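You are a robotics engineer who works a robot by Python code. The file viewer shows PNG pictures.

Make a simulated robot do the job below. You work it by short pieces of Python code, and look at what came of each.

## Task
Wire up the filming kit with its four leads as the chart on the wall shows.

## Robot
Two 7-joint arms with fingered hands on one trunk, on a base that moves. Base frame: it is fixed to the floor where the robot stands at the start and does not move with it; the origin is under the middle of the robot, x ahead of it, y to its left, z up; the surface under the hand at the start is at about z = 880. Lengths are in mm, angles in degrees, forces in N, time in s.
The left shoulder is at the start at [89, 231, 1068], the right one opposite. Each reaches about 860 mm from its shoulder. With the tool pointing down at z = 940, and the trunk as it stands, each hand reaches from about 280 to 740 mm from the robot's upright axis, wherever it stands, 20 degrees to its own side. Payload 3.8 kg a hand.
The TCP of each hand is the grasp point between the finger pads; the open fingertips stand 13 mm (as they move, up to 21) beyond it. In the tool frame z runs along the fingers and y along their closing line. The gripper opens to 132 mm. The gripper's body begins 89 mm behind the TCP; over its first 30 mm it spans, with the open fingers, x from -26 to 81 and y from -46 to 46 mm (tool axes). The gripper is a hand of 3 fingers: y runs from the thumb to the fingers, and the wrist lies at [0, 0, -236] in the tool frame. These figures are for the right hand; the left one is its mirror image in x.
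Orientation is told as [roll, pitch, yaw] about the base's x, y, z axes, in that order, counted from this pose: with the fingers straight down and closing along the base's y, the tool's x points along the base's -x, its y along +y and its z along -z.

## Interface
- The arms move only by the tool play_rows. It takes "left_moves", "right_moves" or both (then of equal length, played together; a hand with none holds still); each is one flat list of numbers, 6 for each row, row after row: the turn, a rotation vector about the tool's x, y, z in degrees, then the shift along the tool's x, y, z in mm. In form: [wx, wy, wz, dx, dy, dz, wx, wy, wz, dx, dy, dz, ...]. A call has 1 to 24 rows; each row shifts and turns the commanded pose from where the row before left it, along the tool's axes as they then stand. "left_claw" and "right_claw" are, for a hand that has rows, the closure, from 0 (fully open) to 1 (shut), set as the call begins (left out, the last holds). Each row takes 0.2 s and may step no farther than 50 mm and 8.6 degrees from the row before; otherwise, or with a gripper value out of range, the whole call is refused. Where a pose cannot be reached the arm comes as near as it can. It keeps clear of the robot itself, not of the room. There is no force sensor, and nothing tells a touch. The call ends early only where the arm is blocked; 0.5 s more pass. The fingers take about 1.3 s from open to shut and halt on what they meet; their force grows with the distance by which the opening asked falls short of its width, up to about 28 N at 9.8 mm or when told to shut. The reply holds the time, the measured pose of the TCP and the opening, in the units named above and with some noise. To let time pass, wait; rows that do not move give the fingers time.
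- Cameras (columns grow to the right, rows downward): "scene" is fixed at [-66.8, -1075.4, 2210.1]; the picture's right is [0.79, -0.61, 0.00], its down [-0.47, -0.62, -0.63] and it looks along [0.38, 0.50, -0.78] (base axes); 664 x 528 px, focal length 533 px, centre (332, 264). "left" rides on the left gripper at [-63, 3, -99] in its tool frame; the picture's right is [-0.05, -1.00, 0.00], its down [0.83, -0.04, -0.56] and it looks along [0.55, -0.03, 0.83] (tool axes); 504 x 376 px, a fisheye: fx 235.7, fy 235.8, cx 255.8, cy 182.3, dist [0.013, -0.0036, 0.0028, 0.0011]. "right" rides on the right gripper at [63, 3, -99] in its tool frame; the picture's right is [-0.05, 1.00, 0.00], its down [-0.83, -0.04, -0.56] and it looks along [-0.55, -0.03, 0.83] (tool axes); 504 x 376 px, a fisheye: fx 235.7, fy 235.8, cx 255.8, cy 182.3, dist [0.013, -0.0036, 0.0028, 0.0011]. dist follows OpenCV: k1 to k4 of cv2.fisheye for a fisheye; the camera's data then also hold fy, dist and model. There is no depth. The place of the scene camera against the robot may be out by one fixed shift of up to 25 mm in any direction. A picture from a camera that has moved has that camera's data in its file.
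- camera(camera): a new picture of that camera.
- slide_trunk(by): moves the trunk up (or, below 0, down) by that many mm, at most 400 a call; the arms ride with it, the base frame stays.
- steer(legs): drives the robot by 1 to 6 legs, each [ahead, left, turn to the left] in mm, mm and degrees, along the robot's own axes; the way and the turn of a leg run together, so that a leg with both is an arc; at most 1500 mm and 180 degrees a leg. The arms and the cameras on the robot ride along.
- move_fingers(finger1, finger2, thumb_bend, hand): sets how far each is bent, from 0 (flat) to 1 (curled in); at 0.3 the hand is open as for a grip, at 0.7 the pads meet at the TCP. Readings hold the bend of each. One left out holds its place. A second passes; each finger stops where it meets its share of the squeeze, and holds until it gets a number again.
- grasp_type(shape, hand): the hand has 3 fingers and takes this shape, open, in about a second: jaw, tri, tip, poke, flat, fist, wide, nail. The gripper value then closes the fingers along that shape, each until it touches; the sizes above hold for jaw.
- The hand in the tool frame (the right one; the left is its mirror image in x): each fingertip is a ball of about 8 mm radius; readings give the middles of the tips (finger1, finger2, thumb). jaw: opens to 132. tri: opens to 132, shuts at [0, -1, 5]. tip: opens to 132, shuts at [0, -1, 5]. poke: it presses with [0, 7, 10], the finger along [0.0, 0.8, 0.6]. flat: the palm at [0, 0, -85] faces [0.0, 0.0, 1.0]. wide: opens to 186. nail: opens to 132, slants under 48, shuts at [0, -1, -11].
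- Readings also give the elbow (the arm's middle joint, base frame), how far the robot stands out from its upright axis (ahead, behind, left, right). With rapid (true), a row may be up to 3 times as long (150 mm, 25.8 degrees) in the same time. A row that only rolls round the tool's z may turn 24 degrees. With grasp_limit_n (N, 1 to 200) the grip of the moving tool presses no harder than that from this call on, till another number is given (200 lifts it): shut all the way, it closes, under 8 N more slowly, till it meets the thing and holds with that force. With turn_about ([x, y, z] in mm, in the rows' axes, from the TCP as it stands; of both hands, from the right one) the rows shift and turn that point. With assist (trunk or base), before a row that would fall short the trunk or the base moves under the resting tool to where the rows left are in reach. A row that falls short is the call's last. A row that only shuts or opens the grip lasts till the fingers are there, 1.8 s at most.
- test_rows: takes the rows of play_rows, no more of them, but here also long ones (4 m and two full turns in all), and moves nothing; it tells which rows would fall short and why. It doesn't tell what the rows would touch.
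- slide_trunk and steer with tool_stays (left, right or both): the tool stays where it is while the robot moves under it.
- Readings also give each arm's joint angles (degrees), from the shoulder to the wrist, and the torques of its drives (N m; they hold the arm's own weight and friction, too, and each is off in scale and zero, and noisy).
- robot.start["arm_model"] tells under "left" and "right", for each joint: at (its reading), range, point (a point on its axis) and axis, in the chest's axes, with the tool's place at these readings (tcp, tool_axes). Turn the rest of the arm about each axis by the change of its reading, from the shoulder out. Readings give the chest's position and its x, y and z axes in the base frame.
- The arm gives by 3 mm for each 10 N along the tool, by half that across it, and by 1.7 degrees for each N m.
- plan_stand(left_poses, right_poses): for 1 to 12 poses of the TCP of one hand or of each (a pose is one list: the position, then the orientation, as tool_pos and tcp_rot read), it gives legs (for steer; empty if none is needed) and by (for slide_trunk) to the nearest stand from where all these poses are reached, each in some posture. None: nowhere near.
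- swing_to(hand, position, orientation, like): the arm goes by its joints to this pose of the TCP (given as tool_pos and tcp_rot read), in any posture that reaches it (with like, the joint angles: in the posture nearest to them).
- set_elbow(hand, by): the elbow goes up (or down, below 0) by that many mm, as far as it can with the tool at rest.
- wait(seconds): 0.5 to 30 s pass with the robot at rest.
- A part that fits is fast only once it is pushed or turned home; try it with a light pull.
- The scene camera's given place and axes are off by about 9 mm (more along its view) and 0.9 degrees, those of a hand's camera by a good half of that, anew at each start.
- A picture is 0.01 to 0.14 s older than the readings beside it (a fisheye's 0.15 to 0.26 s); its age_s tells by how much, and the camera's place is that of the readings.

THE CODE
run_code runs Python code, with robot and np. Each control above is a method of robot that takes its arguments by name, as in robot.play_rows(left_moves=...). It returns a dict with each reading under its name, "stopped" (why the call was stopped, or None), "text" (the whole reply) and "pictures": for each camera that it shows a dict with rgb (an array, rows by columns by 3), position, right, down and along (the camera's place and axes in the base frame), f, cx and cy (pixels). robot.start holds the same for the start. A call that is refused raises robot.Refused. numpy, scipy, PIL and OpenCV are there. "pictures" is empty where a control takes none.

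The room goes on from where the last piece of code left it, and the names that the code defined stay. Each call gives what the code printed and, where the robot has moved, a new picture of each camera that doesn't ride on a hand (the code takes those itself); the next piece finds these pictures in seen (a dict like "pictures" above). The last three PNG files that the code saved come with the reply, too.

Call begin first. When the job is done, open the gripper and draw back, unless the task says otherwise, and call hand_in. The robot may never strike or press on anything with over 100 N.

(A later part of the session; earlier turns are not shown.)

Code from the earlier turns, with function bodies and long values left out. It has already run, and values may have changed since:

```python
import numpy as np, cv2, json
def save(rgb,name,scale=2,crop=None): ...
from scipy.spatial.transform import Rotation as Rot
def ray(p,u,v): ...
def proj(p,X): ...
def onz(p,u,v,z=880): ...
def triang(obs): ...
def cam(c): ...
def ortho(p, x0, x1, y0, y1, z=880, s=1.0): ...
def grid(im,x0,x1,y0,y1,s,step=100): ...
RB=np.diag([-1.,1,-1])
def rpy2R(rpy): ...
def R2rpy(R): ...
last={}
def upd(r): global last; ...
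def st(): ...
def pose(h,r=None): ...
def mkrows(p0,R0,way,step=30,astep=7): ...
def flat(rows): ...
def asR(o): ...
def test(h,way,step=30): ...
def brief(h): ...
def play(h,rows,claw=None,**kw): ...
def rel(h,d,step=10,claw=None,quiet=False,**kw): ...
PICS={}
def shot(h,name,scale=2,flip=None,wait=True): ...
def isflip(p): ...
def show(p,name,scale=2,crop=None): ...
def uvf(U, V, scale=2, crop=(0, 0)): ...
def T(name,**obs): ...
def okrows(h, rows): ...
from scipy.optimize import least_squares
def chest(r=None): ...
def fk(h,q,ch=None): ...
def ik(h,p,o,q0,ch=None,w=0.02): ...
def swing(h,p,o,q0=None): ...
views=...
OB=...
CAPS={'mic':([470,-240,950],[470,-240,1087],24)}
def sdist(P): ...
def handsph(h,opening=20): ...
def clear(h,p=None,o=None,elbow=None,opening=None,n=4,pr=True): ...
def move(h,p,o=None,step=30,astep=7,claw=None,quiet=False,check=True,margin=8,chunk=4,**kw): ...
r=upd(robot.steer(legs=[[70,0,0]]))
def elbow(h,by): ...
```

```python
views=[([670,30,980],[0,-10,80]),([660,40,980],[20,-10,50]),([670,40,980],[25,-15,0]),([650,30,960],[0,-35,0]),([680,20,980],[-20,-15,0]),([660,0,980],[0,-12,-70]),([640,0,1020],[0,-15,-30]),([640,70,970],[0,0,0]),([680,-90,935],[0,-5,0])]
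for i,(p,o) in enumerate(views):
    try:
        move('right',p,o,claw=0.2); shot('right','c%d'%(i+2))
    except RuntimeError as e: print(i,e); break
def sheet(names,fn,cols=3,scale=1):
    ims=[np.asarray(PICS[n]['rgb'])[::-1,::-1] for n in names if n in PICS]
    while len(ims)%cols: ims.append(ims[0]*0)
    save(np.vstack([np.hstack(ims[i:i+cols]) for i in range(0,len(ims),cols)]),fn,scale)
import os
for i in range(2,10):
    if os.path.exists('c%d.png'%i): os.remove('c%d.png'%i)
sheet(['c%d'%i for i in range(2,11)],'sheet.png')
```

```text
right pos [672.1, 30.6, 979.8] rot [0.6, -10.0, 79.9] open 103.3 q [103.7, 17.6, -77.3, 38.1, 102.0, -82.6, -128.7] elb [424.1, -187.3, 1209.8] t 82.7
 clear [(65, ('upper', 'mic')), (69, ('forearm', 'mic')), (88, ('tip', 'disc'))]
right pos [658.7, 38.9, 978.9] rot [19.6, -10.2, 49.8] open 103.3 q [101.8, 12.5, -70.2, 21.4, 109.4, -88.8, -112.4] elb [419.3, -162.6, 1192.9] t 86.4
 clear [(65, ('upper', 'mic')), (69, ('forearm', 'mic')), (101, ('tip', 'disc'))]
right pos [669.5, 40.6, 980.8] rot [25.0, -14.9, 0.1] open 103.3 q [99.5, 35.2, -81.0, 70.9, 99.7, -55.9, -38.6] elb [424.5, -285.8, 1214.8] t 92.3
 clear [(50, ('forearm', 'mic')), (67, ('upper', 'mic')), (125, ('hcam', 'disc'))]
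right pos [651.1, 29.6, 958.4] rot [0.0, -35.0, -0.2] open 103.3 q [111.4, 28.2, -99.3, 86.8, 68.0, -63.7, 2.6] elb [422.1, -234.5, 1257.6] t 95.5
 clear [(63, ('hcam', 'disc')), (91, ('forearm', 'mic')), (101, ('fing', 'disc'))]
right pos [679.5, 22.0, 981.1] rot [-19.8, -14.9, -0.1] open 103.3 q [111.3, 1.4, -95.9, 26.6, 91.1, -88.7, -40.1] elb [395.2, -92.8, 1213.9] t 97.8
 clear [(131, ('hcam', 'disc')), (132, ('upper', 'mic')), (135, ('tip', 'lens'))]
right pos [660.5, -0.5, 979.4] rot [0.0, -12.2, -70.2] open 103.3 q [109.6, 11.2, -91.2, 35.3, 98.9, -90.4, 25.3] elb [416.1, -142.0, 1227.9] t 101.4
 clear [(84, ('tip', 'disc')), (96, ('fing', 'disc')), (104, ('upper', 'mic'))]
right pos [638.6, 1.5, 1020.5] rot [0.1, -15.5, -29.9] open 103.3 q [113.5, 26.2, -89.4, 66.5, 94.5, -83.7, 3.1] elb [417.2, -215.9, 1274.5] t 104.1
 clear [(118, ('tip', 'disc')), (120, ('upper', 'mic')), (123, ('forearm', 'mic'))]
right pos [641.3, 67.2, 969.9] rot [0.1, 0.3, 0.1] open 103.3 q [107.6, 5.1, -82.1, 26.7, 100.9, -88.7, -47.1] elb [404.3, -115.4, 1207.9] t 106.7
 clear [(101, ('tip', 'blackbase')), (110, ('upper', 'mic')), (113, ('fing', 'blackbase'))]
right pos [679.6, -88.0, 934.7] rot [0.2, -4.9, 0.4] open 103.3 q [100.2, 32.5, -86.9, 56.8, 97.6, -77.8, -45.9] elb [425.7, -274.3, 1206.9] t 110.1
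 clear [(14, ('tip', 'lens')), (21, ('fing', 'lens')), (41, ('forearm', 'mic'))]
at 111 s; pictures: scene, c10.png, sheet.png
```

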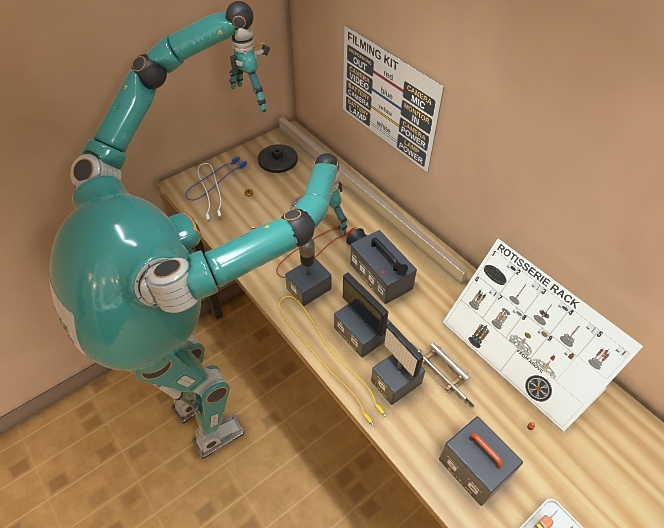

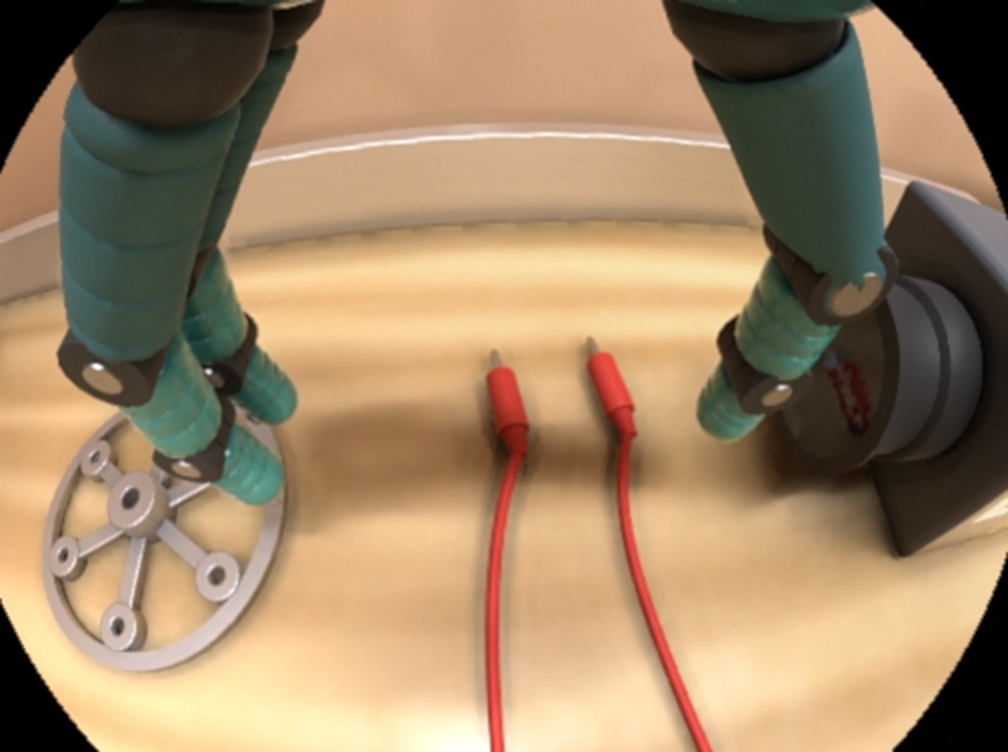

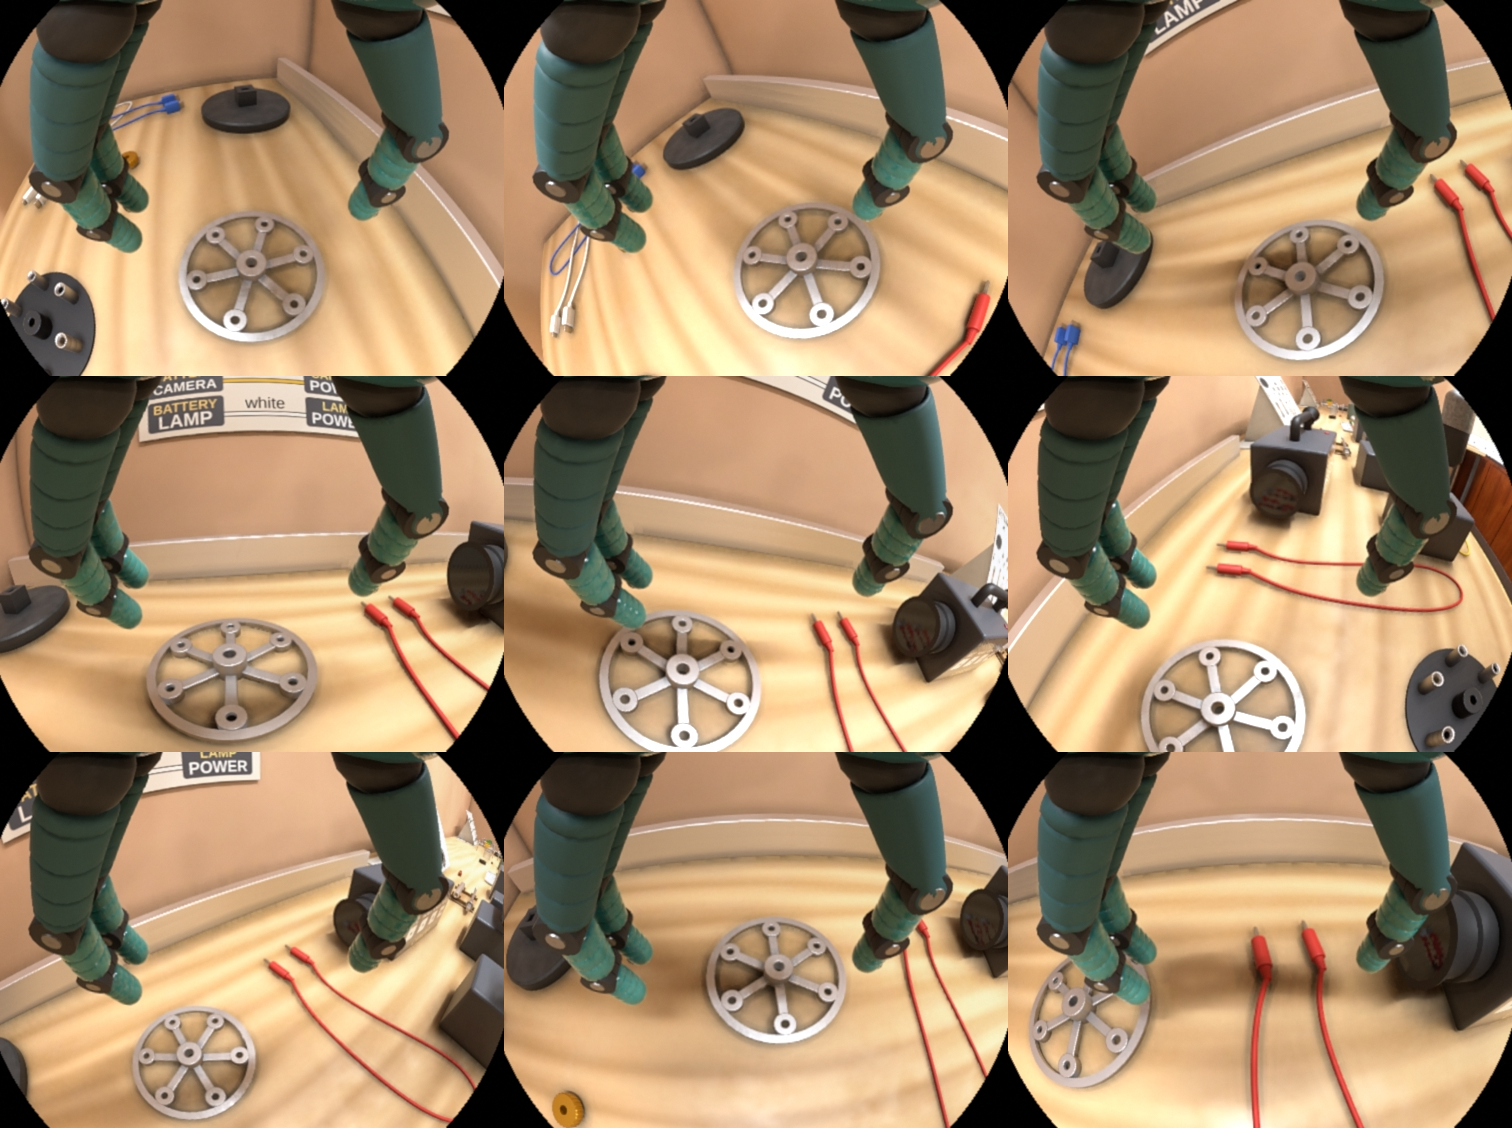

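```python
move('right',[670,-40,1000],[0,-10,0])
def sh(i,U,V): 
    return (PICS['c%d'%(i+2)],503-(U-504*(i%3)),375-(V-376*(i//3)))
hub,res=triang([sh(0,251,262),sh(1,801,256),sh(2,1300,276),sh(3,228,653),sh(4,682,669),sh(5,1218,708),sh(6,188,1052),sh(7,776,966),sh(8,1073,1000)]);print(hub,res)
h0,res=triang([sh(7,771,928),sh(4,682,623),sh(3,230,627),sh(2,1299,234),sh(0,303,254)]);print(h0,res)
holes=[onz(*sh(7,*uv),h0[2]) for uv in [(771,928),(814,944),(828,991),(785,1023),(731,999),(729,949)]]
print(np.array(holes))
def patch(p,C,e1,e2,half,res=0.25):
    a=np.arange(-half,half+1e-6,res);A,B=np.meshgrid(a,a)
    P=np.asarray(C)+A[...,None]*np.asarray(e1)+B[...,None]*np.asarray(e2)
    uv=proj(p,P).astype(np.float32)
    return cv2.remap(np.asarray(p['rgb']).astype(np.float32),uv[...,0],uv[...,1],cv2.INTER_CUBIC)
names=['c%d'%i for i in range(11)]+['b1']
ims=[np.vstack([patch(PICS[n],X,[0,-1,0],[-1,0,0],15) for X in [hub]+holes]) for n in names]
save(np.clip(np.hstack(ims),0,255),'holes.png',1)
```

```text
right pos [669.3, -41.0, 999.2] rot [-0.2, -10.0, 0.2] open 103.3 q [108.0, 32.1, -86.8, 63.3, 97.1, -79.1, -36.7] elb [420.1, -258.7, 1251.0] t 112.8
 clear [(71, ('tip', 'lens')), (83, ('fing', 'lens')), (90, ('forearm', 'mic'))]
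[673.1  46.8 890. ] [4.7 4.4 0.4 1.5 1.5 4.7 1.5 1.  7.3]
[724.1  45.7 877.3] [1.4 0.8 0.2 2.4 1.6]
[[724.1  44.3 877.3]
 [702.3   2.9 877.3]
 [651.2  -0.9 877.3]
 [625.6  41.7 877.3]
 [649.7  85.9 877.3]
 [700.8  87.4 877.3]]
at 113 s; pictures: scene, holes.png
```

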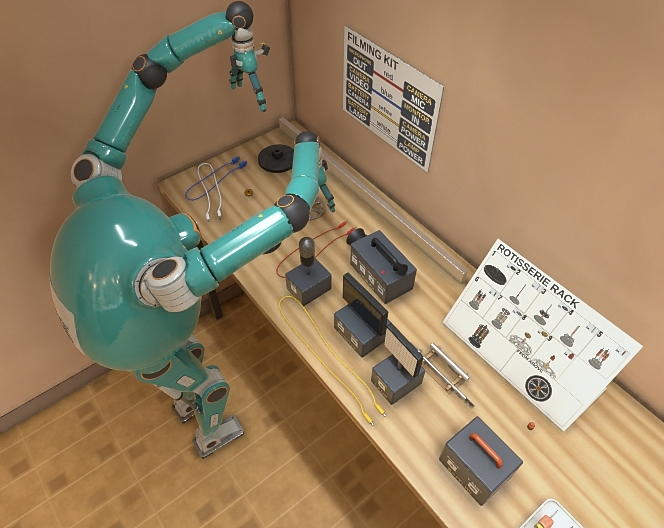

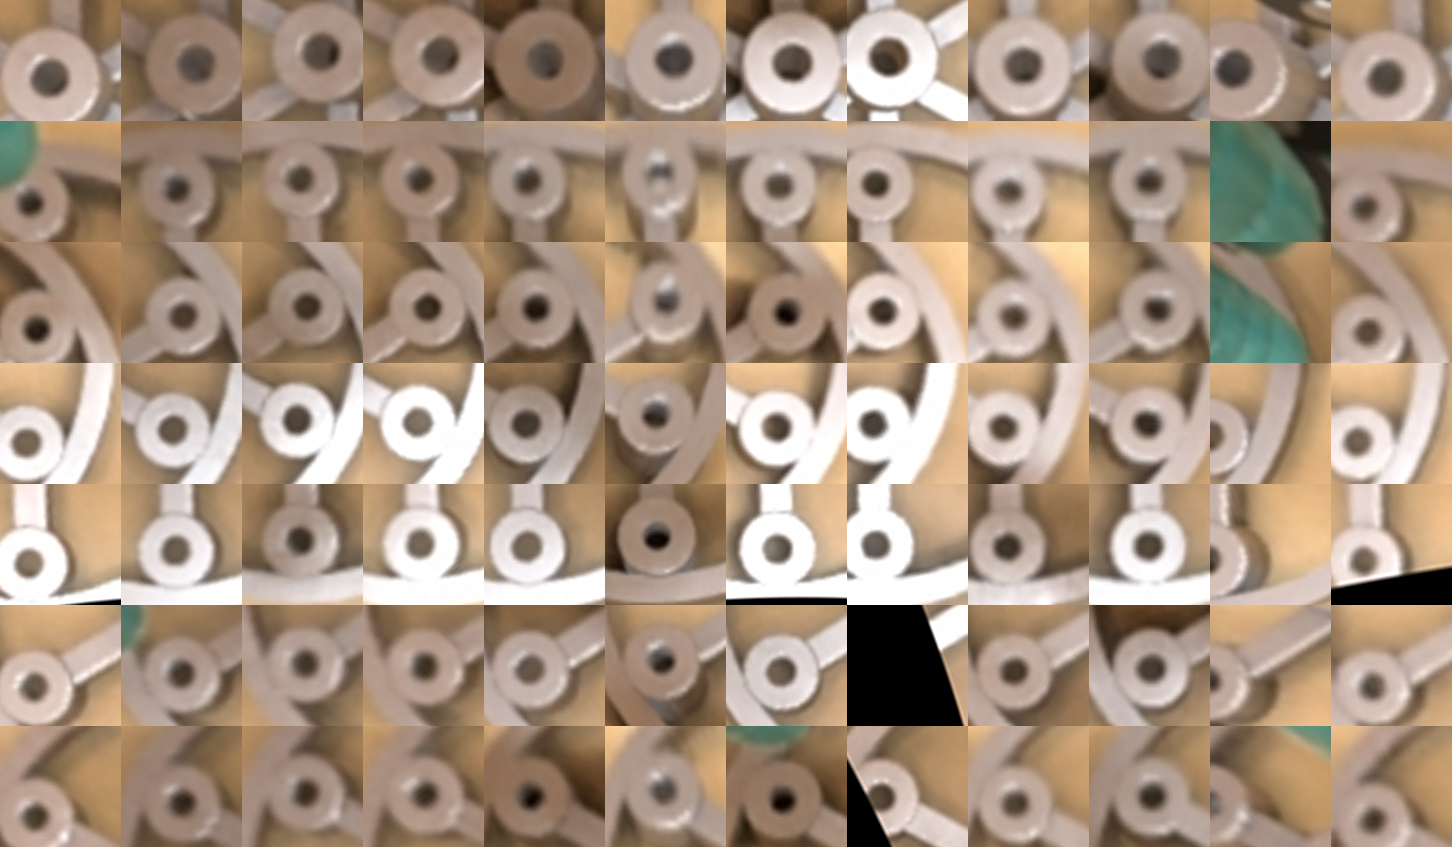

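```python
CAL={'right':np.zeros(6),'left':np.zeros(6)}
def corr(p,c=None):
    if 'raw' not in p: p['raw']={k:np.array(p[k],float) for k in('position','right','down','along')}
    c=CAL[p['hand']] if c is None else c
    w=p['raw'];R=np.stack([w['right'],w['down'],w['along']],1)
    U,_,Vt=np.linalg.svd(R);R=U@Vt
    R2=R@Rot.from_rotvec(np.radians(c[3:6])).as_matrix()
    q=dict(p);q['position']=w['position']+R@c[:3];q['right'],q['down'],q['along']=R2.T
    return q
def ringT(r1,r2,res=0.25):
    a=np.arange(-r2,r2+1e-6,res);A,B=np.meshgrid(a,a);r=np.hypot(A,B)
    return (1/(1+np.exp(-(r-r1)/0.4))).astype(np.float32),(r<=r2).astype(np.float32)
def subpix(M):
    j,i=np.unravel_index(np.nanargmax(M),M.shape);di=dj=0
    if 0<i<M.shape[1]-1: di=0.5*(M[j,i-1]-M[j,i+1])/(M[j,i-1]-2*M[j,i]+M[j,i+1])
    if 0<j<M.shape[0]-1: dj=0.5*(M[j-1,i]-M[j+1,i])/(M[j-1,i]-2*M[j,i]+M[j+1,i])
    return i+di,j+dj,M[j,i]
def findT(p,X,e1,e2,Tm,mask,search,res=0.25):
    half=(Tm.shape[0]-1)/2*res+search
    g=patch(p,X,e1,e2,half,res).mean(2)
    M=np.nan_to_num(cv2.matchTemplate(g,Tm,cv2.TM_CCOEFF_NORMED,mask=mask),nan=-1,posinf=-1,neginf=-1)
    i,j,s=subpix(M)
    Y=np.asarray(X)+(i*res-search)*np.asarray(e1)+(j*res-search)*np.asarray(e2)
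    return Y,proj(p,Y),s
def wheelobs(names,pts,search):
    obs=[]
    for n in names:
        p=corr(PICS[n])
        for k,X in enumerate(pts):
            Tm,mk=ringT(4.6,9) if k==0 else ringT(3.5,7)
            Y,uv,s=findT(p,X,[0,-1,0],[-1,0,0],Tm,mk,search)
            if s>0.8 and 8<uv[1]<368 and np.hypot(uv[0]-256,uv[1]-182)<240: obs.append((n,k,uv))
    return obs
def BA(obs,pts,hands):
    def unpack(x):
        return {h:x[6*i:6*i+6] for i,h in enumerate(hands)},x[6*len(hands):].reshape(-1,3)
    def f(x):
        c,P=unpack(x);cs={}
        r=[]
        for n,k,uv in obs:
            if n not in cs: cs[n]=corr(PICS[n],c.get(PICS[n]['hand']))
            r.append(proj(cs[n],P[k])-uv)
        return np.ravel(r)
    x0=np.r_[np.ravel([CAL[h] for h in hands]),np.ravel(pts)]
    s=least_squares(f,x0,loss='soft_l1',f_scale=0.5)
    c,P=unpack(s.x)
    for h in hands: CAL[h]=c[h].copy()
    r=s.fun.reshape(-1,2)
    cov=np.linalg.pinv(s.jac.T@s.jac)*np.mean(r**2)
    print('n',len(obs),'rms',np.sqrt((r**2).mean()),{h:np.round(c[h],2).tolist() for h in hands},'sd',np.round(np.sqrt(np.diag(cov))[:6*len(hands)],2).tolist())
    print({n:np.round(r[[i for i,o in enumerate(obs) if o[0]==n]].mean(0),2).tolist() for n in dict.fromkeys(o[0] for o in obs)})
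    return P
wp=np.array([hub]+holes)
for srch in(9,4,2):
    obsR=wheelobs(names,wp,srch);wp=BA(obsR,wp,['right'])
print(wp)
```

```text
n 74 rms 0.8884321869402995 {'right': [0.67, 4.36, 6.51, -0.05, -0.16, 0.57]} sd [1.07, 1.23, 0.87, 0.35, 0.31, 0.16]
{'c0': [-1.85, 1.34], 'c1': [0.95, 0.34], 'c2': [-0.52, -0.28], 'c3': [0.55, -0.08], 'c4': [-1.31, -0.74], 'c5': [0.94, 0.37], 'c6': [-0.25, -2.1], 'c7': [-0.09, 0.18], 'c8': [0.78, -0.39], 'c9': [0.03, 0.75], 'c10': [-1.63, -0.26], 'b1': [0.02, -0.04]}
n 78 rms 0.8848477781102991 {'right': [0.69, 4.43, 7.22, 0.02, -0.19, 0.58]} sd [1.08, 0.94, 0.8, 0.28, 0.3, 0.16]
{'c0': [-1.46, 1.22], 'c1': [1.14, 0.38], 'c2': [-0.43, -0.26], 'c3': [0.49, -0.02], 'c4': [-1.42, -0.69], 'c5': [0.98, 0.59], 'c6': [-0.17, -2.21], 'c7': [-0.0, 0.08], 'c8': [0.94, -0.33], 'c9': [-0.17, 1.04], 'c10': [-0.87, -0.26], 'b1': [0.35, -0.15]}
n 78 rms 0.881923055573062 {'right': [0.69, 4.43, 7.21, 0.02, -0.19, 0.58]} sd [1.08, 0.94, 0.79, 0.28, 0.3, 0.16]
{'c0': [-1.47, 1.23], 'c1': [1.14, 0.38], 'c2': [-0.43, -0.26], 'c3': [0.48, -0.02], 'c4': [-1.42, -0.7], 'c5': [0.98, 0.59], 'c6': [-0.17, -2.19], 'c7': [-0.0, 0.08], 'c8': [0.94, -0.34], 'c9': [-0.17, 1.04], 'c10': [-0.86, -0.26], 'b1': [0.35, -0.15]}
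[[675.5  45.  897.4]
 [721.2  45.7 888.2]
 [699.1   5.7 888. ]
 [653.2   5.1 888.5]
 [629.8  44.4 888.6]
 [652.1  84.4 888. ]
 [697.7  84.8 888.3]]
at 113 s; pictures: none, as the robot has not moved
```

```python
def snap(h,name=None,wait=0.5):
    if wait: upd(robot.wait(seconds=wait))
    p=cam(h); p['tool']=pose(h); p['hand']=h; corr(p)
    if name: PICS[name]=p
    return corr(p)
def wres(name):
    o=wheelobs([name],wp,3);p=corr(PICS[name])
    return np.round(np.mean([proj(p,wp[k])-uv for n,k,uv in o],0),2).tolist()
for n in names:
    p=PICS[n];t,R=p['tool'];print(n,np.round(R.T@(p['raw']['position']-t),1),np.round(R.T@p['raw']['along'],4).tolist())
move('right',[670,30,980],[0,-10,0])
for i in range(8):
    p=snap('right','t',0.5);print(last['t'],last['right_tool_pos'],last['right_tcp_rot'],p['raw']['position'],np.round(p['raw']['along'],4).tolist(),wres('t'),last['chest position'])
```

```text
c0 [ 62.1   4.8 -99.7] [-0.5552, -0.0262, 0.8313]
c1 [ 60.8   2.8 -98.8] [-0.5526, -0.0318, 0.8329]
c2 [ 61.4   4.4 -98.2] [-0.5572, -0.0308, 0.8298]
c3 [ 60.8   4.  -99.9] [-0.5549, -0.0311, 0.8314]
c4 [ 61.    5.5 -99.9] [-0.554, -0.0308, 0.832]
c5 [ 60.5   3.6 -99.4] [-0.5532, -0.0271, 0.8327]
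c6 [ 61.1   3.5 -98.8] [-0.5571, -0.0299, 0.83]
c7 [ 62.8   3.3 -99.4] [-0.5552, -0.0275, 0.8312]
c8 [  60.3    2.2 -100. ] [-0.5526, -0.0287, 0.833]
c9 [ 63.3   4.3 -99.3] [-0.5535, -0.0275, 0.8324]
c10 [  62.8    3.8 -100. ] [-0.5563, -0.0272, 0.8306]
b1 [ 61.8   3.6 -98.3] [-0.5539, -0.0261, 0.8322]
right pos [670.0, 30.3, 981.1] rot [0.2, -10.1, 0.0] open 103.3 q [107.8, 19.2, -85.5, 50.3, 95.7, -79.3, -36.7] elb [425.4, -186.7, 1228.1] t 114.0
 clear [(81, ('upper', 'mic')), (85, ('forearm', 'mic')), (132, ('tip', 'lens'))]
114.5 [670.0, 30.2, 981.1] [0.2, -10.1, 0.0] [ 592.2   34.5 1067.9] [0.6923, -0.0259, -0.7211] [-0.33, -1.0] [63.3, -0.0, 1175.2]
115.0 [670.0, 30.2, 981.1] [0.2, -10.1, 0.0] [ 592.2   34.4 1067.9] [0.6922, -0.026, -0.7212] [-0.38, -1.05] [63.3, 0.1, 1175.2]
115.5 [670.0, 30.2, 981.1] [0.2, -10.1, 0.0] [ 592.2   34.4 1067.9] [0.6922, -0.026, -0.7211] [-0.46, -0.99] [63.3, 0.1, 1175.2]
116.0 [670.0, 30.2, 981.1] [0.2, -10.1, 0.0] [ 592.2   34.5 1067.9] [0.6922, -0.026, -0.7212] [-0.53, -1.03] [63.3, 0.1, 1175.2]
116.5 [669.9, 30.3, 981.1] [0.2, -10.1, 0.0] [ 592.2   34.5 1067.9] [0.6922, -0.026, -0.7212] [-0.49, -1.06] [63.3, 0.1, 1175.2]
117.0 [669.9, 30.3, 981.1] [0.2, -10.1, 0.0] [ 592.2   34.5 1067.9] [0.6922, -0.026, -0.7212] [-0.49, -1.07] [63.3, 0.1, 1175.2]
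117.5 [669.9, 30.3, 981.1] [0.2, -10.1, 0.0] [ 592.2   34.5 1067.9] [0.6922, -0.026, -0.7212] [-0.5, -1.06] [63.3, 0.1, 1175.2]
118.0 [669.9, 30.2, 981.1] [0.2, -10.1, 0.0] [ 592.2   34.5 1067.9] [0.6922, -0.026, -0.7212] [-0.51, -1.06] [63.3, 0.1, 1175.2]
at 118 s; pictures: scene
```

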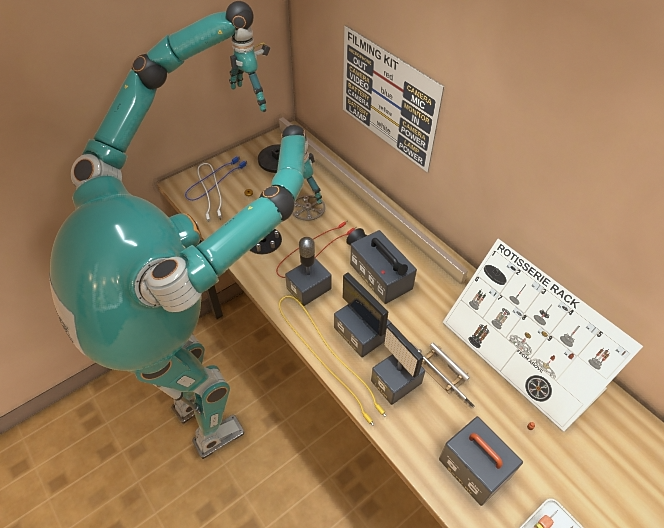

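```python
def orthon(R):
    U,_,Vt=np.linalg.svd(R);return U@Vt
MOUNT={}
def rawR(p): w=p['raw'];return orthon(np.stack([w['right'],w['down'],w['along']],1))
def setmount(h,names):
    MOUNT[h]=(np.mean([PICS[n]['tool'][1].T@(PICS[n]['raw']['position']-PICS[n]['tool'][0]) for n in names],0),orthon(np.mean([PICS[n]['tool'][1].T@rawR(PICS[n]) for n in names],0)))
setmount('right',names);print(MOUNT)
WT=[0.5,0.5]
def corr(p,c=None):
    if 'raw' not in p: p['raw']={k:np.array(p[k],float) for k in('position','right','down','along')}
    h=p['hand'];c=CAL[h] if c is None else c
    if 'fix' in p: pos,R=p['fix']
    else:
        t,Rt=p['tool'];m,Rm=MOUNT[h]
        pos=(1-WT[0])*p['raw']['position']+WT[0]*(t+Rt@m);R=orthon((1-WT[1])*rawR(p)+WT[1]*Rt@Rm)
    R2=R@Rot.from_rotvec(np.radians(c[3:6])).as_matrix()
    q=dict(p);q['position']=pos+R@c[:3];q['right'],q['down'],q['along']=R2.T
    return q
for w in [(0,0),(1,1),(1,0),(0,1),(.5,.5),(.7,.7)]:
    WT[:]=w;print(w);_=BA(obsR,wp,['right'])
```

```text
{'right': (array([ 61.6,   3.8, -99.3]), array([[-0.1, -0.8, -0.6],
       [ 1. , -0. , -0. ],
       [ 0. , -0.6,  0.8]]))}
(0, 0)
n 78 rms 0.8819230555730624 {'right': [0.69, 4.43, 7.21, 0.02, -0.19, 0.58]} sd [1.08, 0.94, 0.79, 0.28, 0.3, 0.16]
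{'c0': [-1.47, 1.23], 'c1': [1.14, 0.38], 'c2': [-0.43, -0.26], 'c3': [0.48, -0.02], 'c4': [-1.42, -0.7], 'c5': [0.98, 0.59], 'c6': [-0.17, -2.19], 'c7': [-0.0, 0.08], 'c8': [0.94, -0.34], 'c9': [-0.17, 1.04], 'c10': [-0.86, -0.26], 'b1': [0.35, -0.15]}
(1, 1)
n 78 rms 0.6370459701317269 {'right': [0.77, 3.37, 8.05, 0.1, -0.35, 0.29]} sd [0.76, 0.74, 0.48, 0.22, 0.21, 0.12]
{'c0': [0.36, 1.15], 'c1': [-0.69, 0.39], 'c2': [0.44, -0.42], 'c3': [-0.37, 0.67], 'c4': [-0.63, -0.33], 'c5': [1.16, 0.6], 'c6': [-0.25, -0.78], 'c7': [-0.06, -0.16], 'c8': [-0.23, 1.0], 'c9': [0.54, -1.08], 'c10': [-0.18, -0.27], 'b1': [0.48, -0.34]}
(1, 0)
n 78 rms 0.690964597682442 {'right': [1.4, 2.3, 8.14, -0.25, -0.43, 0.23]} sd [0.75, 0.79, 0.46, 0.25, 0.21, 0.12]
{'c0': [-0.06, 1.05], 'c1': [-0.19, 0.94], 'c2': [0.44, -1.18], 'c3': [-0.15, 0.58], 'c4': [-0.46, -0.14], 'c5': [0.51, 1.16], 'c6': [0.06, -1.44], 'c7': [-0.04, -0.71], 'c8': [-0.14, 1.13], 'c9': [0.08, -0.71], 'c10': [-0.24, -0.3], 'b1': [0.39, -0.31]}
(0, 1)
n 78 rms 0.811924969369726 {'right': [-0.17, 6.07, 7.27, 0.43, -0.01, 0.62]} sd [1.08, 0.89, 0.62, 0.24, 0.31, 0.15]
{'c0': [-0.87, 1.33], 'c1': [0.6, -0.17], 'c2': [-0.58, 0.38], 'c3': [0.24, -0.05], 'c4': [-1.43, -0.98], 'c5': [1.66, 0.32], 'c6': [-0.66, -1.55], 'c7': [0.2, 0.4], 'c8': [0.9, -0.39], 'c9': [0.04, 0.68], 'c10': [-0.45, -0.17], 'b1': [0.53, -0.1]}
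(0.5, 0.5)
n 78 rms 0.600679063310403 {'right': [0.28, 3.6, 7.71, -0.04, -0.13, 0.48]} sd [0.66, 0.6, 0.39, 0.17, 0.19, 0.1]
{'c0': [-0.43, 1.15], 'c1': [0.25, 0.35], 'c2': [0.0, -0.35], 'c3': [0.04, 0.31], 'c4': [-1.05, -0.57], 'c5': [1.14, 0.73], 'c6': [-0.2, -1.5], 'c7': [-0.04, -0.13], 'c8': [0.28, 0.22], 'c9': [0.05, -0.01], 'c10': [-0.39, -0.16], 'b1': [0.41, -0.38]}
(0.7, 0.7)
n 78 rms 0.5693381859645132 {'right': [0.32, 3.43, 7.93, 0.0, -0.18, 0.43]} sd [0.61, 0.62, 0.38, 0.18, 0.17, 0.1]
{'c0': [-0.07, 1.14], 'c1': [-0.11, 0.37], 'c2': [0.19, -0.35], 'c3': [-0.14, 0.49], 'c4': [-0.91, -0.45], 'c5': [1.18, 0.73], 'c6': [-0.2, -1.21], 'c7': [-0.04, -0.15], 'c8': [0.05, 0.53], 'c9': [0.22, -0.38], 'c10': [-0.23, -0.19], 'b1': [0.43, -0.4]}
at 118 s; pictures: none, as the robot has not moved
```

```python
WT[:]=[0.7,0.6];wp=BA(obsR,wp,['right'])
def ori(h,roll=0,pitch=0,yaw=0):
    R=Rot.from_euler('xyz',[roll,pitch,yaw],degrees=True).as_matrix()
    return R@RB if h=='right' else R@np.diag([-1.,-1,1])@RB
def nice(h,R=None):
    R=pose(h)[1] if R is None else R
    return Rot.from_matrix(R@ori(h).T).as_euler('xyz',degrees=True)
def brief(h):
    r=last
    print(h,'pos',r[h+'_tool_pos'],'ori',nice(h),'open',r[h+'_opening'],'q',r[h+'_joint angles'],'elb',r[h+'_elbow'],'t',r['t'])
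move('right',[640,-30,1200],[0,-20,0])
move('right',[560,-330,1230],[0,-25,0])
print(ik('left',np.array([600,170,1230.]),ori('left',0,-30,0),[107,40,-85,70,96,-79,-37]))
swing('left',[600,170,1230],ori('left',0,-30,0),[107,40,-85,70,96,-79,-37]);clear('left')
```

```text
n 78 rms 0.5721716918238573 {'right': [0.39, 3.3, 7.92, -0.04, -0.19, 0.42]} sd [0.62, 0.62, 0.38, 0.18, 0.17, 0.1]
{'c0': [-0.11, 1.13], 'c1': [-0.06, 0.43], 'c2': [0.19, -0.42], 'c3': [-0.11, 0.49], 'c4': [-0.89, -0.42], 'c5': [1.11, 0.79], 'c6': [-0.17, -1.27], 'c7': [-0.05, -0.2], 'c8': [0.06, 0.53], 'c9': [0.18, -0.35], 'c10': [-0.25, -0.19], 'b1': [0.42, -0.4]}
right pos [640.6, -30.0, 1198.5] ori [  0.3 -19.9  -0.2] open 103.3 q [124.7, 38.1, -80.9, 68.1, 99.5, -89.9, -32.6] elb [386.8, -264.3, 1350.9] t 120.6
 clear [(197, ('upper', 'mic')), (206, ('forearm', 'mic')), (214, ('tip', 'mic'))]
right pos [558.2, -331.3, 1231.6] ori [ -0.6 -25.1   0.3] open 103.4 q [119.2, 88.7, -75.5, 100.3, 101.2, -91.4, -50.7] elb [241.2, -494.7, 1329.7] t 123.8
 clear [(127, ('tip', 'mic')), (135, ('fing', 'mic')), (152, ('tip', 'screen'))]
(array([125.6,  67.2, -80.6,  98.4,  95.9, -85.7, -30.8]), np.float64(0.0003864582935665039), array([ 318.7,  410.2, 1362.8]))
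ik [125.6  67.2 -80.6  98.4  95.9 -85.7 -30.8] 0.0003864582935665039 [ 318.7  410.2 1362.8]
STOPPED: stopped (left hand): the arm was blocked; the commanded pose is now the measured one
left pos [572.5, -13.6, 1299.3] ori [  65.6  -61.7 -145.3] open 131.8 q [113.3, 70.5, -81.2, 100.3, -12.3, 27.2, 6.9] elb [327.4, 438.5, 1314.5] t 126.8
 clear [(4, ('upper', 'wallL')), (8, ('forearm', 'wallL')), (237, ('wrist', 'wallL')), (245, ('tip', 'mic'))]
at 127 s; pictures: scene
```

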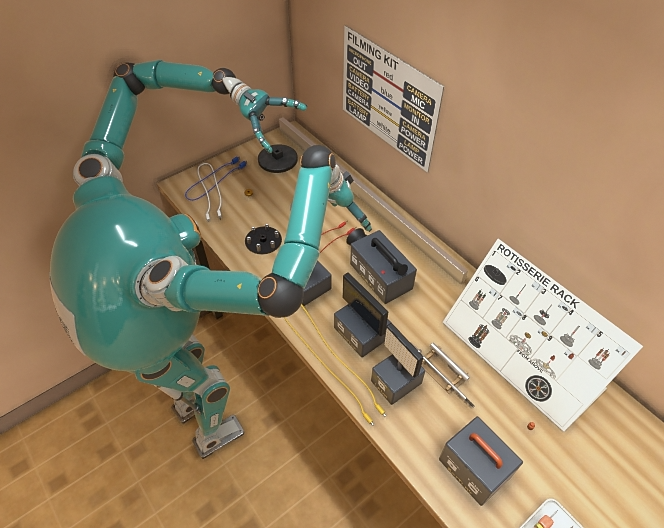

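```python
print(last['text'])
r=upd(robot.steer(legs=[[0,-170,0]]));print(r['robot x, y, heading'],r['stands out']);brief('right');brief('left');clear('right');clear('left');print(r['left_joint torques'])
```

```text
t: 126.8
left_tool_pos: [572.5, -13.6, 1299.3]
left_tcp_rot: [-65.6, 61.7, 34.7]
left_opening: 131.8
left_shape: jaw
left_bend: [0.3, 0.3, 0.3]
left_fingertips: [[-11.5, 74.9, 4.4], [12.3, 74.1, 4.8], [-0.1, -75.1, 4.1]]
left_joint angles: [113.3, 70.5, -81.2, 100.3, -12.3, 27.2, 6.9]
left_joint torques: [13.15, 3.47, 6.89, -2.72, 0.4, -0.34, -0.05]
left_elbow: [327.4, 438.5, 1314.5]
right_tool_pos: [559.5, -330.8, 1233.1]
right_tcp_rot: [-0.6, -25.1, 0.2]
right_opening: 103.4
right_shape: jaw
right_bend: [0.38, 0.38, 0.39]
right_fingertips: [[12.0, 60.8, 4.6], [-11.5, 61.5, 5.2], [-0.1, -62.2, 4.5]]
right_joint angles: [120.2, 88.7, -76.2, 100.3, 101.4, -91.6, -50.6]
right_joint torques: [10.5, -0.72, 5.29, -1.66, -0.27, 0.28, 0.08]
right_elbow: [239.4, -493.9, 1330.4]
trunk travel left (down, up): [-470.0, 11.0]
robot x, y, heading: [69.1, 4.2, 0.1]
stands out: [586.0, 280.0, 510.0, 569.0]
chest position: [63.1, 0.2, 1174.3]
chest axes: [[0.9842, 0.0001, -0.177], [0.0, 1.0, 0.0008], [0.177, -0.0008, 0.9842]]
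stopped (left hand): the arm was blocked; the commanded pose is now the measured one
[69.5, -165.9, -0.1] [586.0, 280.0, 510.0, 569.0]
right pos [558.0, -498.3, 1231.8] ori [ -0.6 -25.1   0.2] open 103.4 q [120.2, 88.7, -76.2, 100.3, 101.3, -91.6, -50.6] elb [238.1, -664.7, 1331.1] t 129.3
left pos [573.5, -181.2, 1298.3] ori [  65.7  -61.4 -145.5] open 131.8 q [113.3, 70.5, -81.2, 100.3, -12.4, 27.4, 6.7] elb [325.9, 271.9, 1313.4] t 129.3
 clear [(138, ('tip', 'lamppanel')), (143, ('tip', 'screen')), (148, ('fing', 'lamppanel')), (154, ('fing', 'screen'))]
 clear [(142, ('tip', 'mic')), (152, ('fing', 'mic')), (171, ('upper', 'wallL')), (175, ('forearm', 'wallL'))]
[13.57, 2.57, 6.64, -2.67, 0.34, -0.39, 0.02]
at 129 s; pictures: scene
```

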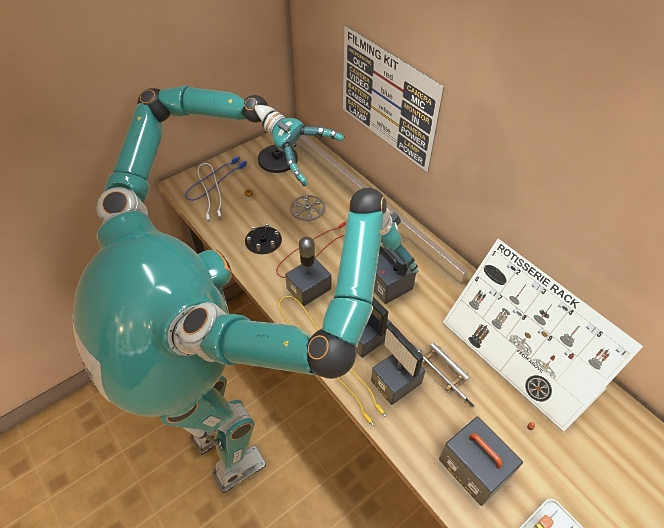

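```python
OB['wallL']=([500,540,1200],[1500,50,1200],0)
def swing(h,p,o,q0,do=True):
    q,e,el=ik(h,np.array(p,float),o,q0);print('ik',q,e,el)
    qa=np.array(last[h+'_joint angles']);worst=[]
    for t in np.linspace(0,1,15):
        pp,RR,pts=fk(h,qa+t*(q-qa));b=clear(h,pp,RR,pts[3],pr=False);worst.append((b[0],pp.round()))
    w=min(worst,key=lambda x:x[0][0]);print('worst',w)
    if w[0][0]<80 or e>1: raise RuntimeError('swing not safe')
    if do:
        r=upd(robot.swing_to(hand=h,position=[float(x) for x in p],orientation=[float(x) for x in R2rpy(asR(o))],like=[float(x) for x in q]));brief(h);clear(h);return r
swing('left',[620,0,1260],ori('left',0,-30,0),[120,60,-80,95,96,-86,-31])
```

```text
ik [128.2  63.7 -81.   89.4  97.2 -87.7 -35.8] 0.00043900262986468506 [ 326.2  224.1 1373.1]
worst ((144, ('tip', 'mic')), array([ 573., -180., 1300.]))
left pos [619.9, 0.4, 1258.9] ori [  0.3 -30.1  -0.2] open 131.8 q [130.6, 64.1, -82.8, 89.6, 98.2, -87.2, -35.9] elb [326.4, 226.1, 1374.3] t 132.8
 clear [(212, ('upper', 'wallL')), (216, ('forearm', 'wallL')), (234, ('tip', 'mic')), (242, ('fing', 'mic'))]
at 133 s; pictures: scene
```

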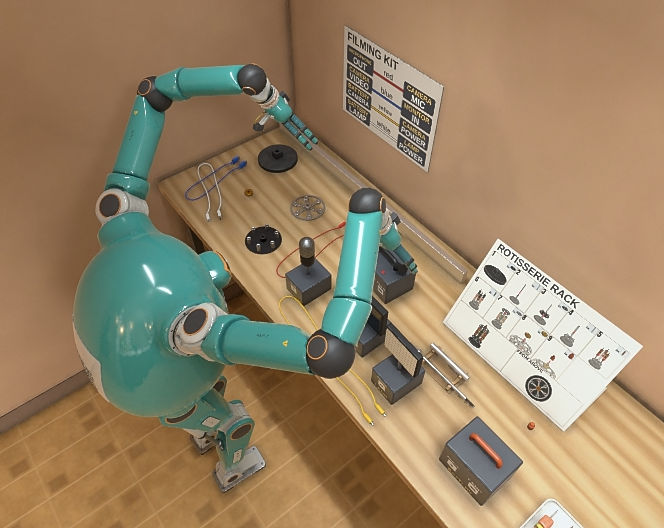

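```python
def snap(h,name=None,wait=0.5):
    if wait: upd(robot.wait(seconds=wait))
    p=cam(h); p['tool']=pose(h); p['hand']=h; p['rd']={k:v for k,v in last.items() if k not in('pictures','text')}
    p['raw']={k:np.array(p[k],float) for k in('position','right','down','along')}
    if name: PICS[name]=p
    return corr(p) if h in MOUNT else p
def shot(h,name,scale=2):
    p=snap(h,name);show(p,name,scale);return p
views=[([670,40,1000],[0,-12,0]),([680,110,970],[0,-10,0]),([680,70,980],[0,-10,-40]),([670,50,980],[0,-10,-85]),([670,50,980],[-25,-15,0]),([650,50,960],[0,-35,0]),([680,40,980],[22,-15,0]),([660,70,980],[0,-12,65]),([650,40,1020],[10,-15,30]),([640,30,960],[0,0,0]),([690,-30,960],[0,-8,0]),([660,40,950],[-15,-5,-20])]
for i,(p,o) in enumerate(views):
    try:
        move('left',p,ori('left',*o),claw=0.2); snap('left','d%d'%i)
    except RuntimeError as e: print(i,e); break
dn=[n for n in ['d%d'%i for i in range(12)] if n in PICS]
sheet(dn,'sheet.png')
```

```text
left pos [669.0, 39.4, 1001.1] ori [ -0.1 -12.    0. ] open 104.7 q [104.4, 56.4, -88.6, 79.2, 96.6, -74.5, -45.4] elb [383.4, 222.2, 1257.9] t 135.1
 clear [(139, ('tip', 'blackbase')), (144, ('tip', 'lens')), (146, ('tip', 'disc'))]
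left pos [679.4, 109.3, 969.3] ori [-0.2 -9.9  0.1] open 104.7 q [99.7, 60.2, -88.7, 73.2, 98.3, -73.1, -56.4] elb [373.9, 246.2, 1236.7] t 136.6
 clear [(64, ('tip', 'blackbase')), (77, ('fing', 'blackbase')), (144, ('hcam', 'disc'))]
left pos [680.2, 70.6, 981.9] ori [ -0.2  -9.6 -39.9] open 104.7 q [98.4, 56.7, -84.6, 69.0, 103.3, -75.1, -98.0] elb [380.6, 227.4, 1235.3] t 139.1
 clear [(110, ('tip', 'disc')), (117, ('tip', 'blackbase')), (119, ('fing', 'disc'))]
left pos [669.6, 49.8, 979.5] ori [  0.4 -10.5 -85.4] open 104.7 q [95.9, 53.0, -79.3, 63.0, 106.6, -81.4, -146.2] elb [394.8, 218.7, 1222.0] t 141.4
 clear [(85, ('tip', 'disc')), (98, ('fing', 'disc')), (110, ('tip', 'rail'))]
left pos [671.0, 49.4, 979.2] ori [-25.1 -15.    0.1] open 104.7 q [92.1, 66.4, -81.7, 79.3, 115.0, -57.7, -67.0] elb [348.5, 280.0, 1224.1] t 144.7
 clear [(116, ('tip', 'blackbase')), (122, ('fing', 'blackbase')), (128, ('hcam', 'disc'))]
left pos [650.0, 51.7, 961.1] ori [  0.3 -35.3  -0.2] open 104.7 q [101.0, 67.9, -96.4, 109.2, 60.2, -56.3, -13.1] elb [345.3, 279.1, 1254.0] t 147.3
 clear [(65, ('hcam', 'disc')), (100, ('fing', 'disc')), (111, ('body', 'disc'))]
left pos [680.1, 37.8, 980.1] ori [ 22.1 -15.   -0.2] open 104.7 q [108.5, 43.3, -98.2, 74.5, 84.2, -83.5, -33.3] elb [414.8, 152.8, 1261.9] t 149.7
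 clear [(129, ('hcam', 'disc')), (142, ('tip', 'lens')), (144, ('tip', 'rail'))]
left pos [660.2, 70.0, 977.8] ori [ -0.1 -11.9  65.3] open 104.7 q [104.9, 51.2, -93.0, 72.6, 95.4, -83.3, 17.5] elb [396.8, 198.8, 1254.7] t 152.9
 clear [(94, ('tip', 'disc')), (102, ('fing', 'disc')), (120, ('tip', 'rail'))]
left pos [648.5, 39.6, 1021.8] ori [ 10.  -14.7  30. ] open 104.7 q [110.7, 49.0, -93.3, 76.9, 93.3, -88.8, -9.6] elb [398.2, 174.9, 1281.4] t 154.8
 clear [(138, ('tip', 'disc')), (145, ('fing', 'disc')), (153, ('tip', 'lens'))]
left pos [641.3, 29.4, 960.3] ori [-0.1 -0.2 -0. ] open 104.7 q [100.3, 51.2, -87.5, 72.6, 102.1, -81.4, -49.0] elb [399.9, 204.1, 1232.2] t 156.9
 clear [(105, ('tip', 'disc')), (109, ('fing', 'disc')), (129, ('tip', 'lens'))]
left pos [690.4, -29.1, 960.5] ori [ 0.  -7.8  0.1] open 104.7 q [101.3, 40.8, -86.6, 62.9, 96.7, -77.1, -47.0] elb [416.5, 149.3, 1224.1] t 158.5
 clear [(71, ('tip', 'lens')), (80, ('fing', 'lens')), (132, ('tip', 'cam'))]
left pos [660.3, 40.0, 948.0] ori [-15.2  -5.3 -20.4] open 104.7 q [91.5, 53.7, -78.0, 64.1, 110.2, -77.7, -83.9] elb [389.9, 226.5, 1199.0] t 160.2
 clear [(102, ('tip', 'disc')), (108, ('fing', 'disc')), (124, ('tip', 'blackbase'))]
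at 161 s; pictures: scene, sheet.png
```

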